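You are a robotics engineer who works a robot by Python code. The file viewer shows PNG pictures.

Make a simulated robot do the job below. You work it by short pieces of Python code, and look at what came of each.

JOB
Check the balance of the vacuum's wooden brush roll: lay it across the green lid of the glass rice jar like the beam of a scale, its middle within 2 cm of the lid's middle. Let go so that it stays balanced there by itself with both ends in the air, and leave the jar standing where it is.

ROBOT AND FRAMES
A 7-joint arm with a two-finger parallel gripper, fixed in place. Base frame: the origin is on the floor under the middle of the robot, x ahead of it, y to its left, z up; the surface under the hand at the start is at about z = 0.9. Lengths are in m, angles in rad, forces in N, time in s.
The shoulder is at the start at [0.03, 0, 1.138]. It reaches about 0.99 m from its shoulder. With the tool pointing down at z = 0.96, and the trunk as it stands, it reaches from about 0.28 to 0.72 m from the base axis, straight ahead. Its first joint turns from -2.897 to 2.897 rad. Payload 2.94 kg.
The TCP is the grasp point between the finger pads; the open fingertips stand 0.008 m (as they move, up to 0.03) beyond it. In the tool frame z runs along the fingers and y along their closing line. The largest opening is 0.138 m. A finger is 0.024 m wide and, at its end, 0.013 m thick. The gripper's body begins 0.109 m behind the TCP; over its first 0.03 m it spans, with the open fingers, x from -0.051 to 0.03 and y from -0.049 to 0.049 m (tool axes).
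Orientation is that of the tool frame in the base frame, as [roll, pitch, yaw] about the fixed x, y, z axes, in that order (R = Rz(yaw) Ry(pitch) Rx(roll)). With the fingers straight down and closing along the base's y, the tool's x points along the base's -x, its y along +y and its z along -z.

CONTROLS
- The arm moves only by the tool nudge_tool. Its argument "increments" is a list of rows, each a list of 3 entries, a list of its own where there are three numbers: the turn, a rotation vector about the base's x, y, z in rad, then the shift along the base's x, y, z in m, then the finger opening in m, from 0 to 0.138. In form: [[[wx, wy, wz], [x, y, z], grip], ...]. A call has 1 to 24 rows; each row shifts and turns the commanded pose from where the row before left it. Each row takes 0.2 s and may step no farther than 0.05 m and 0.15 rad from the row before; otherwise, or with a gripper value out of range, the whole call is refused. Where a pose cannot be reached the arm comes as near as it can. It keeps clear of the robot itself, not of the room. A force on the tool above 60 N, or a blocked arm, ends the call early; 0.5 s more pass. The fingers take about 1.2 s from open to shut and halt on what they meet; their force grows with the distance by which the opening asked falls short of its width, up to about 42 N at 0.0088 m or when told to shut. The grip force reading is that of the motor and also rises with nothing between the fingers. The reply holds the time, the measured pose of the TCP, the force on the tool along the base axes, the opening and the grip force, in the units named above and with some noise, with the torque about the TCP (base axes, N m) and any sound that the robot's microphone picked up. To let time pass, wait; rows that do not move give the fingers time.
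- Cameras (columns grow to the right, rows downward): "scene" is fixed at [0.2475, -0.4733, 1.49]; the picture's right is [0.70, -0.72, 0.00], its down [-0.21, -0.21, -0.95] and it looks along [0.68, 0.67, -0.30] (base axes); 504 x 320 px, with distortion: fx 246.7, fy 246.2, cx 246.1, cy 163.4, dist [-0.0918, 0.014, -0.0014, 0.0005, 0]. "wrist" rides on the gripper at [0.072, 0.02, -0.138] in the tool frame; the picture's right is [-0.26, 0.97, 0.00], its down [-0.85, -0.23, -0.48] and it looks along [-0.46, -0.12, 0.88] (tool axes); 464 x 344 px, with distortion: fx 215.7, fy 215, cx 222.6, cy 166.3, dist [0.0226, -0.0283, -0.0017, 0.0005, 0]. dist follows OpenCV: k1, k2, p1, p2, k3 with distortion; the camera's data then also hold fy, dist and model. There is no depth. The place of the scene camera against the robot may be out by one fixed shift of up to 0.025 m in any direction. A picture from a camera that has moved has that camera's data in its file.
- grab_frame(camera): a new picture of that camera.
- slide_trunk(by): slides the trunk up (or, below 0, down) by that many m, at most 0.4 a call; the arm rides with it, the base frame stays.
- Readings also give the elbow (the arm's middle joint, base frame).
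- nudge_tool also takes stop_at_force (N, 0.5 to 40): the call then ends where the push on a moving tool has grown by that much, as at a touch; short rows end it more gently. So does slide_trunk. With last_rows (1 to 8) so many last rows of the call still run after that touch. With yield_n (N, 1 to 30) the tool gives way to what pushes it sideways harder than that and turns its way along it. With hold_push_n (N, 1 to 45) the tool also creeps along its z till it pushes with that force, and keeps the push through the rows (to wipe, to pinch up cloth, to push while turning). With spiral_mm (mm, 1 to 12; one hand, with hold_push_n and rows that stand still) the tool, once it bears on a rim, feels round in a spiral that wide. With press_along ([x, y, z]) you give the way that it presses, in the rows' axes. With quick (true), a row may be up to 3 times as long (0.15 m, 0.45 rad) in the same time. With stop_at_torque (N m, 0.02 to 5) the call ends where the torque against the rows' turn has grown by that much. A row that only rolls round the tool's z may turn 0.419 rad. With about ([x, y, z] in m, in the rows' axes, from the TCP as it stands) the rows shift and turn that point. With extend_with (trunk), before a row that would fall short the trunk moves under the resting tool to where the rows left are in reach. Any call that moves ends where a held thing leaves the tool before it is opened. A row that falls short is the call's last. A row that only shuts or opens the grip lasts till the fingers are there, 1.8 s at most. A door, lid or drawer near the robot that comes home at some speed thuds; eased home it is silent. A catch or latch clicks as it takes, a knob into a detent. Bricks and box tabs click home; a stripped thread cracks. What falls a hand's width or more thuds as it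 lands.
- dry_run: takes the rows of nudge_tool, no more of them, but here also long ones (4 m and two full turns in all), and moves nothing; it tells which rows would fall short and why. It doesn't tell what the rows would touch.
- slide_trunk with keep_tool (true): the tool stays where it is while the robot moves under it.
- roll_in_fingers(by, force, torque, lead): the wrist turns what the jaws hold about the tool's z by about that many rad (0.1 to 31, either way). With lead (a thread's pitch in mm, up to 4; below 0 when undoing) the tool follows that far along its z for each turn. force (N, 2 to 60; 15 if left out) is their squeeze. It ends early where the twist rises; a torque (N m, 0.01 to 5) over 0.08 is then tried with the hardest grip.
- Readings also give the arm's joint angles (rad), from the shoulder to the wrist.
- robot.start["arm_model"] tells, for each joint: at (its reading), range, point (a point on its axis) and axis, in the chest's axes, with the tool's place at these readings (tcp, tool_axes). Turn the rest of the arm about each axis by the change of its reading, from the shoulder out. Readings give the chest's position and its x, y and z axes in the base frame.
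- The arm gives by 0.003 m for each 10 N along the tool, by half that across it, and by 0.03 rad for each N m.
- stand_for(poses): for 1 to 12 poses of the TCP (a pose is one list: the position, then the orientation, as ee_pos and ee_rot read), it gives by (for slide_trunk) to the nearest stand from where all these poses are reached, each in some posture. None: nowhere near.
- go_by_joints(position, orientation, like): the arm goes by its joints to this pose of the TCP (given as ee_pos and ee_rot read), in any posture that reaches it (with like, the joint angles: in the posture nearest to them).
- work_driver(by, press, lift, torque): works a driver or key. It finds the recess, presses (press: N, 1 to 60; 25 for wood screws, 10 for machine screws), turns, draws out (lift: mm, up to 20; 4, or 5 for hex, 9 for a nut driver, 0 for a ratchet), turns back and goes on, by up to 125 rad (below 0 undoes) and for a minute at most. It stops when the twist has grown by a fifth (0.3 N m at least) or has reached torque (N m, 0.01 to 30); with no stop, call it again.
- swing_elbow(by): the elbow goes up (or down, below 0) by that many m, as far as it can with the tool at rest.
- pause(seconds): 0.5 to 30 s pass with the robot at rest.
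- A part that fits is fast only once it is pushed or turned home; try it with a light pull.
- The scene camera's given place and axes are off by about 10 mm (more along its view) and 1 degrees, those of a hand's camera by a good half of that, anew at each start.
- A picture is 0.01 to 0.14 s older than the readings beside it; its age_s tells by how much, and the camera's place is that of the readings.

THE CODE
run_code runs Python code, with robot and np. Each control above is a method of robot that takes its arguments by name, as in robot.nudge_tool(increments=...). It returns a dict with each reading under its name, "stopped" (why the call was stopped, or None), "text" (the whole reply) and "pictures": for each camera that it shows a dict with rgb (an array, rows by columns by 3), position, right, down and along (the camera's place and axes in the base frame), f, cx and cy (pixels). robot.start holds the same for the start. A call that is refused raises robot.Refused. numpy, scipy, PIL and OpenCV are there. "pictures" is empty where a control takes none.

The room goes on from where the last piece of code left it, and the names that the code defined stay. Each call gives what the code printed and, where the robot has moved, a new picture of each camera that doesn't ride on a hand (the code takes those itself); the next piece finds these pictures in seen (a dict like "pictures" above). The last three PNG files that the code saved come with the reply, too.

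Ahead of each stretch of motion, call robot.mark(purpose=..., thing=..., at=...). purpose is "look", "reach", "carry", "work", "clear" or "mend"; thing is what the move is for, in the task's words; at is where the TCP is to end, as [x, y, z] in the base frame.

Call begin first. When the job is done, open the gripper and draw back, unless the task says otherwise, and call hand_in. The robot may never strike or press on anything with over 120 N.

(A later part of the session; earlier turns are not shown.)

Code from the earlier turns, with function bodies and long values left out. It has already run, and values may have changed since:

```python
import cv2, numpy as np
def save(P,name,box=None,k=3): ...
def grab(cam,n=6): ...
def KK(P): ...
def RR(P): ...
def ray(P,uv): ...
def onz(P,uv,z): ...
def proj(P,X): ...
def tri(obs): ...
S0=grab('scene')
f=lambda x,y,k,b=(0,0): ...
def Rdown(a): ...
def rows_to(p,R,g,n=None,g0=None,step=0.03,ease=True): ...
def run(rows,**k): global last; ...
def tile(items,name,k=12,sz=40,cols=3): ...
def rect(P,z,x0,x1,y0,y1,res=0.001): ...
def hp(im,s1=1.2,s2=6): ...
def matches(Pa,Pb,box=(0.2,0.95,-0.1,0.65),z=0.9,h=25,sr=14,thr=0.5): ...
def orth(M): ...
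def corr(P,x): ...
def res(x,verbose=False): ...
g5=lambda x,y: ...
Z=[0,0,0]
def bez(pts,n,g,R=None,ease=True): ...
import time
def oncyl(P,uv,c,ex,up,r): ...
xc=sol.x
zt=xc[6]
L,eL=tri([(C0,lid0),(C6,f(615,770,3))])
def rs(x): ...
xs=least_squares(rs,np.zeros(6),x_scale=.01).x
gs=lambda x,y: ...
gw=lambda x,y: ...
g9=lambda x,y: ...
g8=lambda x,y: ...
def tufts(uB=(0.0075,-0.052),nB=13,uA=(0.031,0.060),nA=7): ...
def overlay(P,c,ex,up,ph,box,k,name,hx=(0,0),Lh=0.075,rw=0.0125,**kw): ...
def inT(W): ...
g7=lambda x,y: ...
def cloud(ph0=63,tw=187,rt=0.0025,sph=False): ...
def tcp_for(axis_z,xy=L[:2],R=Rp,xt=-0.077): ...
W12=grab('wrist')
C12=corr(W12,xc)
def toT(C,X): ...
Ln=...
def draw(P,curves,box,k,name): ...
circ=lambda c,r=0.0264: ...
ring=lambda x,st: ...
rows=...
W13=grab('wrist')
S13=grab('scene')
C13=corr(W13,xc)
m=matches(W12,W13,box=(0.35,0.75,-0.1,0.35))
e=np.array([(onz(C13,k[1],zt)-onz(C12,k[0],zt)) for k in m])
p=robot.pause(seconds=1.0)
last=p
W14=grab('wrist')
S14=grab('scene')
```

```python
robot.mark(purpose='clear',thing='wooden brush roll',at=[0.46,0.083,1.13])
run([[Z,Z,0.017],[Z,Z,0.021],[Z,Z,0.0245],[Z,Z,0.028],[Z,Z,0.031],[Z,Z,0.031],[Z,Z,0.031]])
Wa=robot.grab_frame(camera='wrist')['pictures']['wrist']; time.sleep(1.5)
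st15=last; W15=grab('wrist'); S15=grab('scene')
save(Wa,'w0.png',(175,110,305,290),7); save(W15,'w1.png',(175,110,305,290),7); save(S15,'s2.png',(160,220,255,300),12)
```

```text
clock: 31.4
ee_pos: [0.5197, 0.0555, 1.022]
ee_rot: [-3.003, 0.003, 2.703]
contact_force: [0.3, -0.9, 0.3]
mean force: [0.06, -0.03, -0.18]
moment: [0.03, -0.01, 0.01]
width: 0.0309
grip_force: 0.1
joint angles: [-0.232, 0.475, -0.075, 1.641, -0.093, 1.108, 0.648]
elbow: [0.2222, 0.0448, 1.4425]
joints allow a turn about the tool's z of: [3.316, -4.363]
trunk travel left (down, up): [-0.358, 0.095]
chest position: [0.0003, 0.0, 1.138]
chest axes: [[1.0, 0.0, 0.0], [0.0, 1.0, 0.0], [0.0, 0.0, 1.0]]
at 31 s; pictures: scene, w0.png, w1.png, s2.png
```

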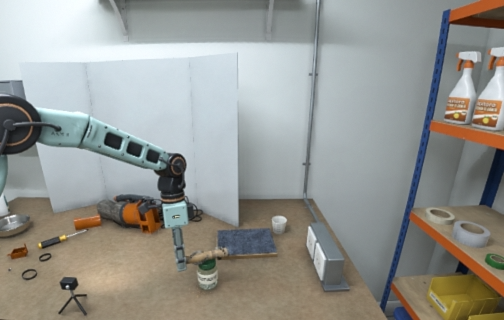

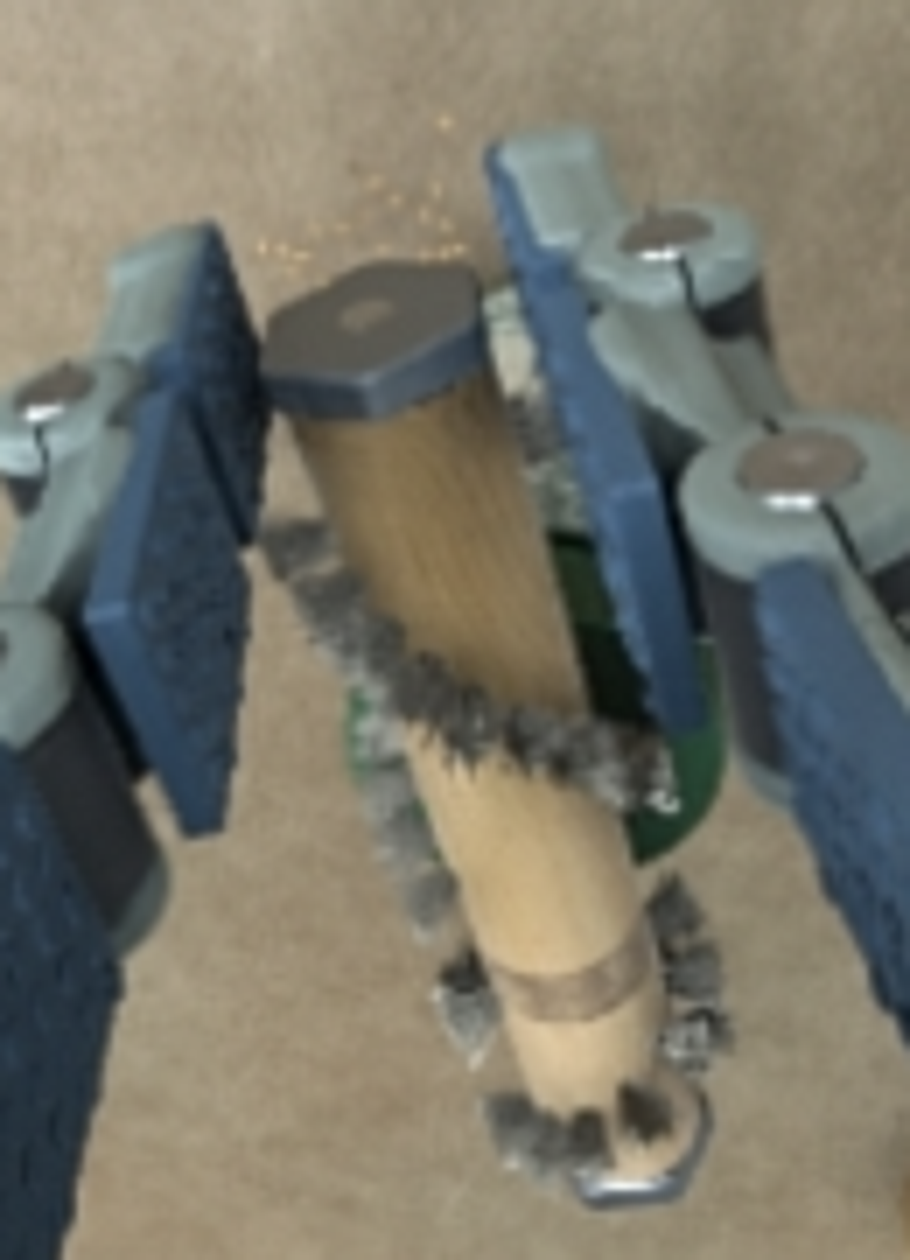

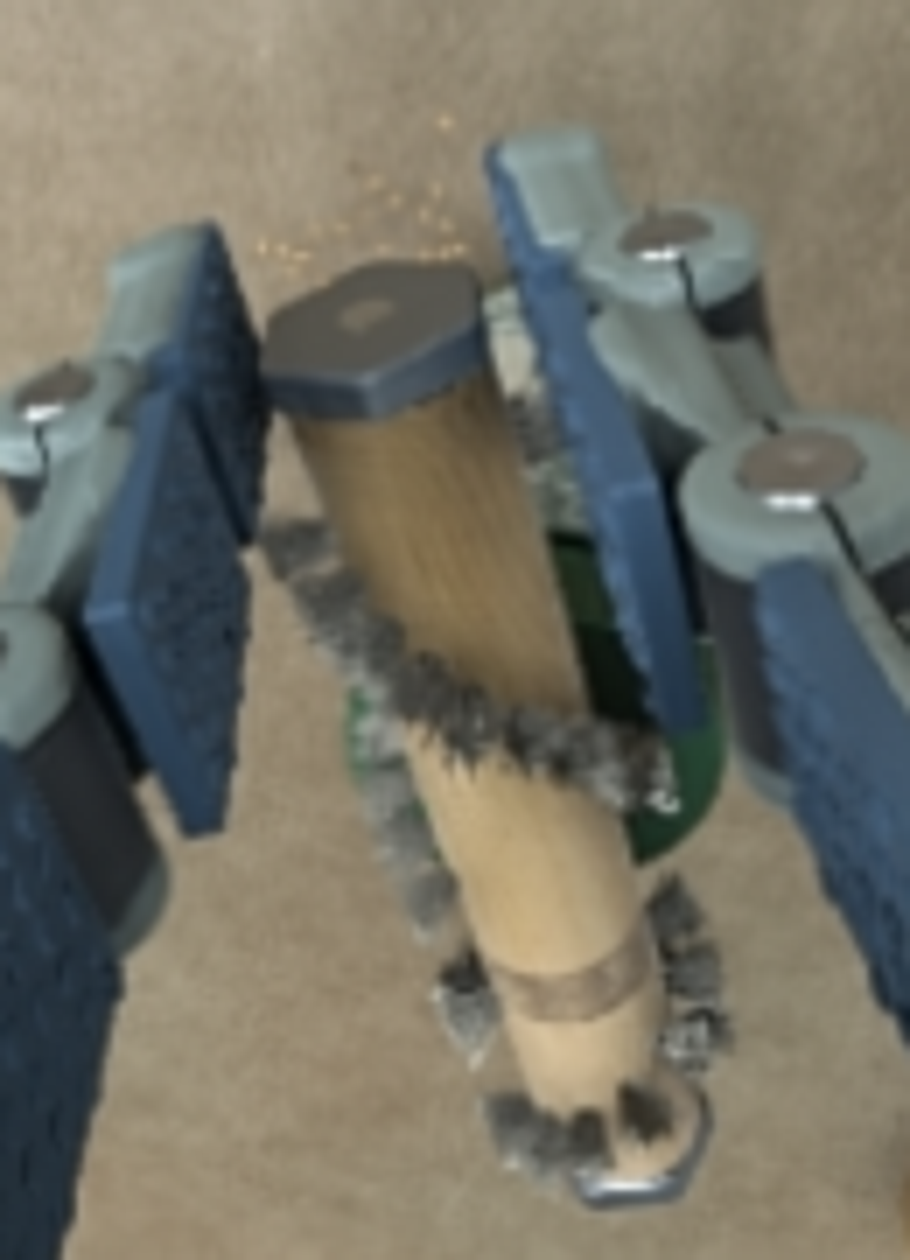

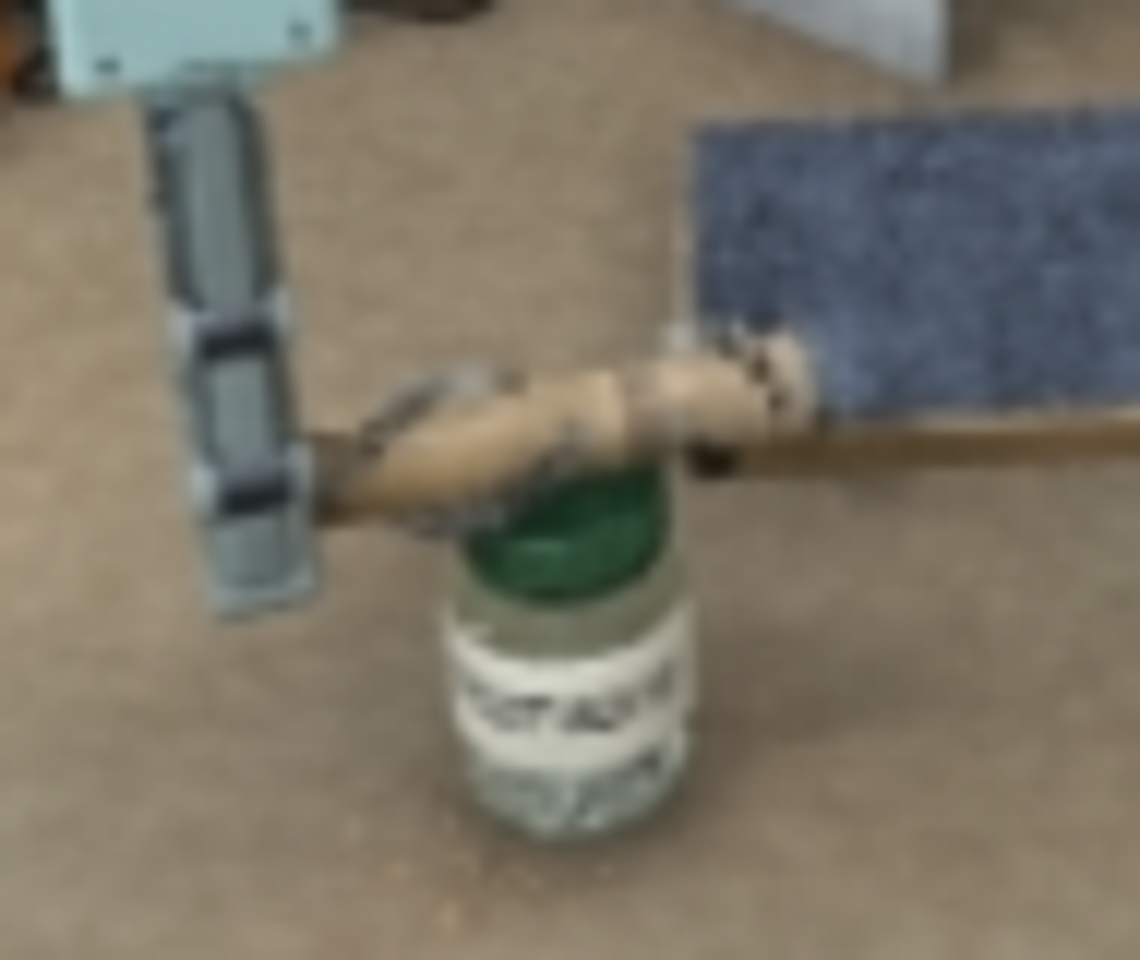

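```python
rows=bez([[0.485,0.0715,1.03],[0.46,0.083,1.13]],10,0.07)
for r,g in zip(rows,np.linspace(0.058,0.10,10)): r[2]=float(g)
run([[Z,Z,0.038],[Z,Z,0.05]]+rows)
Wa=grab('wrist',3)
p=robot.pause(seconds=3.0)
W16=grab('wrist'); S16=grab('scene')
print('change',np.abs(cv2.GaussianBlur(Wa['rgb'].astype(float)-W16['rgb'],(0,0),1.5)).max())
save(W16,'w1.png',(195,160,295,260),10); save(S16,'s2.png',(160,220,255,300),12)
save(np.vstack([S0['rgb'][170:320,:400],S16['rgb'][170:320,:400]]),'cmp.png',k=4)
```

```text
clock: 34.7
ee_pos: [0.4581, 0.0815, 1.1295]
ee_rot: [-3.008, -0.001, 2.711]
contact_force: [-0.2, -0.6, 0.1]
moment: [-0.03, -0.01, 0.01]
width: 0.0994
grip_force: 0.0
joint angles: [-0.297, 0.234, -0.052, 1.665, -0.094, 1.328, 0.703]
elbow: [0.1436, 0.0319, 1.482]
joints allow a turn about the tool's z of: [2.443, -3.84]
trunk travel left (down, up): [-0.358, 0.095]
chest position: [0.0003, 0.0, 1.138]
chest axes: [[1.0, 0.0, 0.0001], [0.0, 1.0, 0.0], [-0.0001, 0.0, 1.0]]
change 30.736769410581392
at 38 s; pictures: scene, w1.png, s2.png, cmp.png
```

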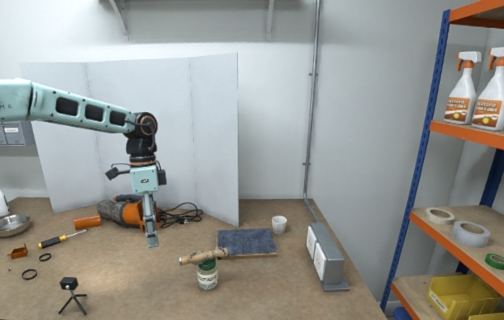

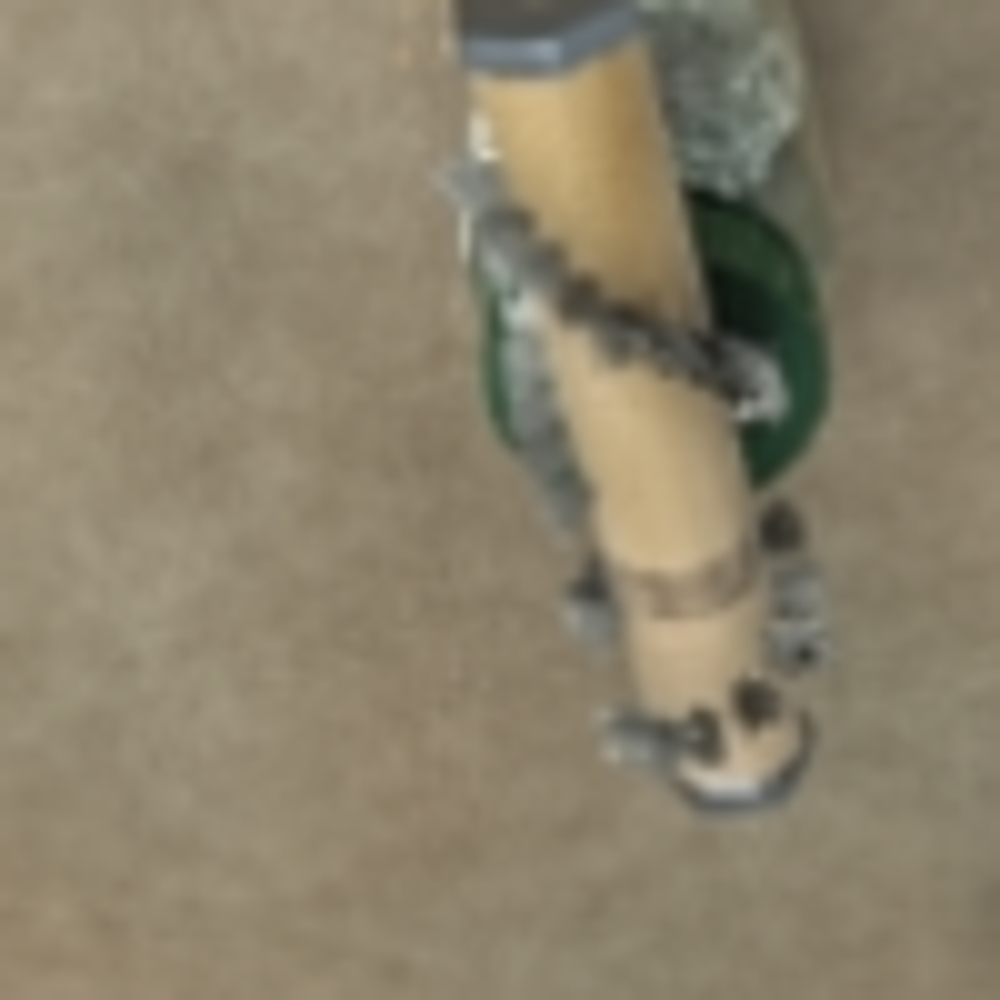

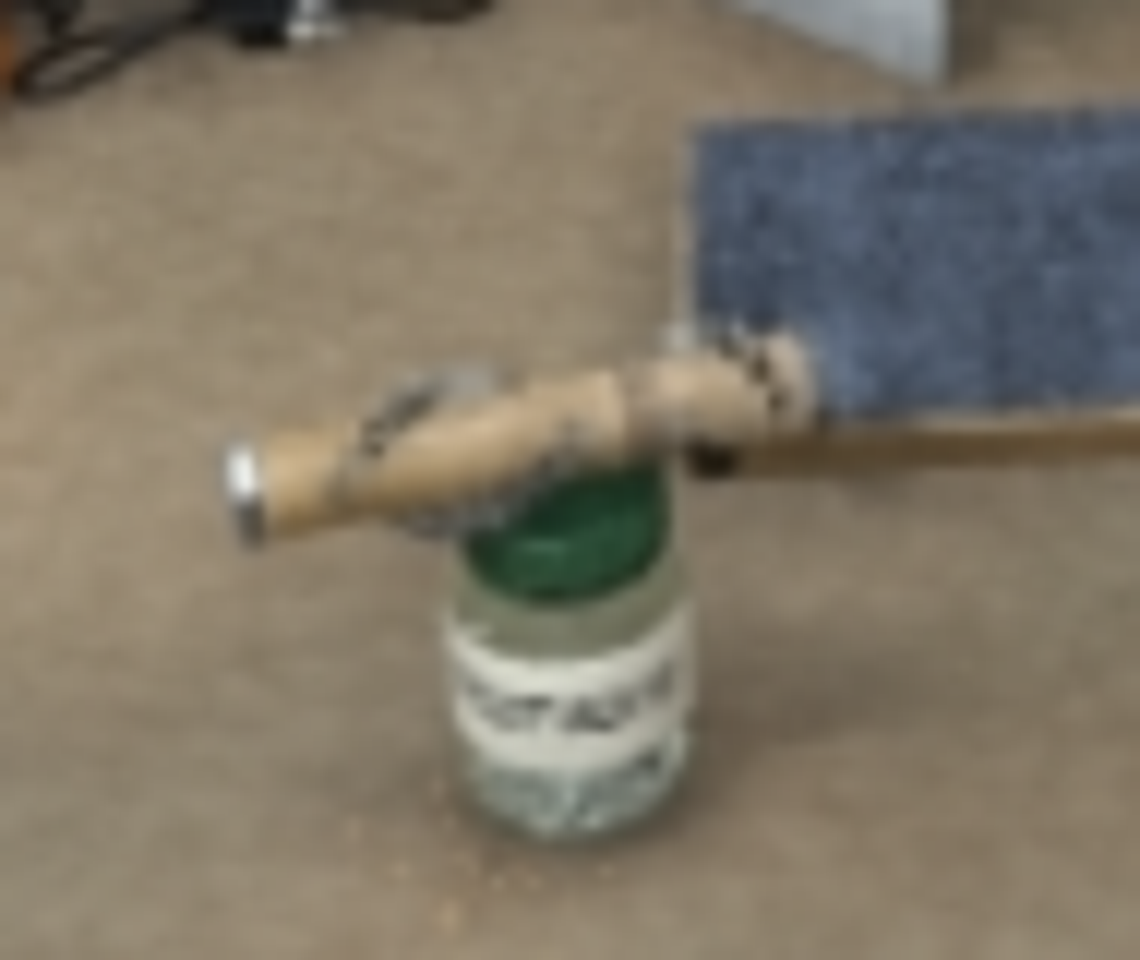

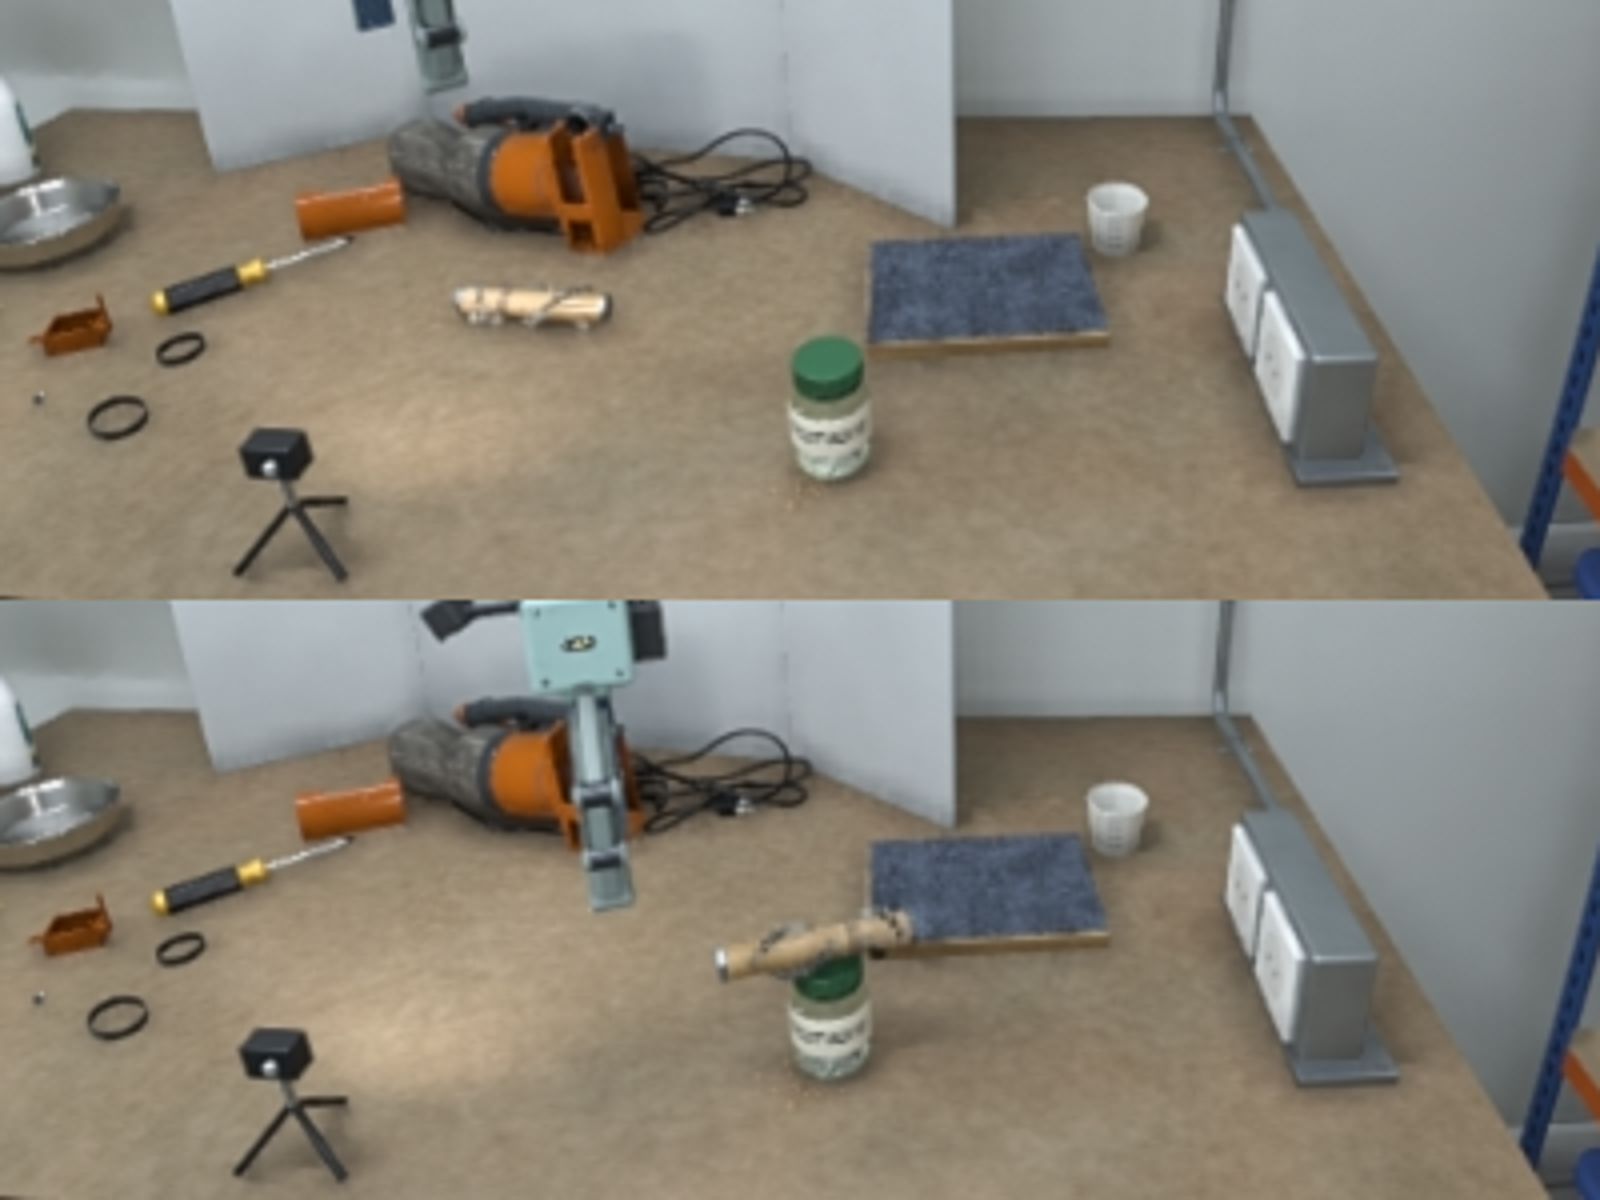

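```python
C16=corr(W16,xc); CS=corr(S16,xs); g10=lambda x,y:f(x,y,10,(195,160)); g12=lambda x,y:f(x,y,12,(160,220))
b,eb=tri([(CS,g12(228,495)),(C16,g10(545,2))]); a,ea=tri([(CS,g12(817,372)),(C16,g10(738,752))])
print(b,eb,a,ea,'len',np.linalg.norm(a-b),'mid',(a+b)/2,'offset',np.linalg.norm(((a+b)/2-L)[:2]),'tilt',np.degrees(np.arcsin((a-b)[2]/np.linalg.norm(a-b))))
gr=lambda P,b:cv2.cvtColor(P['rgb'][b[1]:b[3],b[0]:b[2]],cv2.COLOR_RGB2GRAY).astype(np.float32)
for n,P,Q,bx in (('wrist',Wa,W16,(235,150,285,245)),('scene since release',S15,S16,(192,244,232,266))):
    _,M=cv2.findTransformECC(gr(P,bx),gr(Q,bx),np.eye(2,3,dtype=np.float32),cv2.MOTION_TRANSLATION); print(n,M[:,2])
```

```text
[0.5158 0.0523 1.0063] [0.0006, 0.0006] [ 0.6514 -0.01    1.0017] [0.0005, 0.0005] len 0.1492949608153867 mid [0.5836 0.0211 1.004 ] offset 0.005674986547674517 tilt -1.7728325453554126
wrist [-0.0366  0.1049]
scene since release [-0.0499  0.05  ]
at 38 s; pictures: none, as the robot has not moved
```

Request:
hand_in()

```text
Handed in.
```

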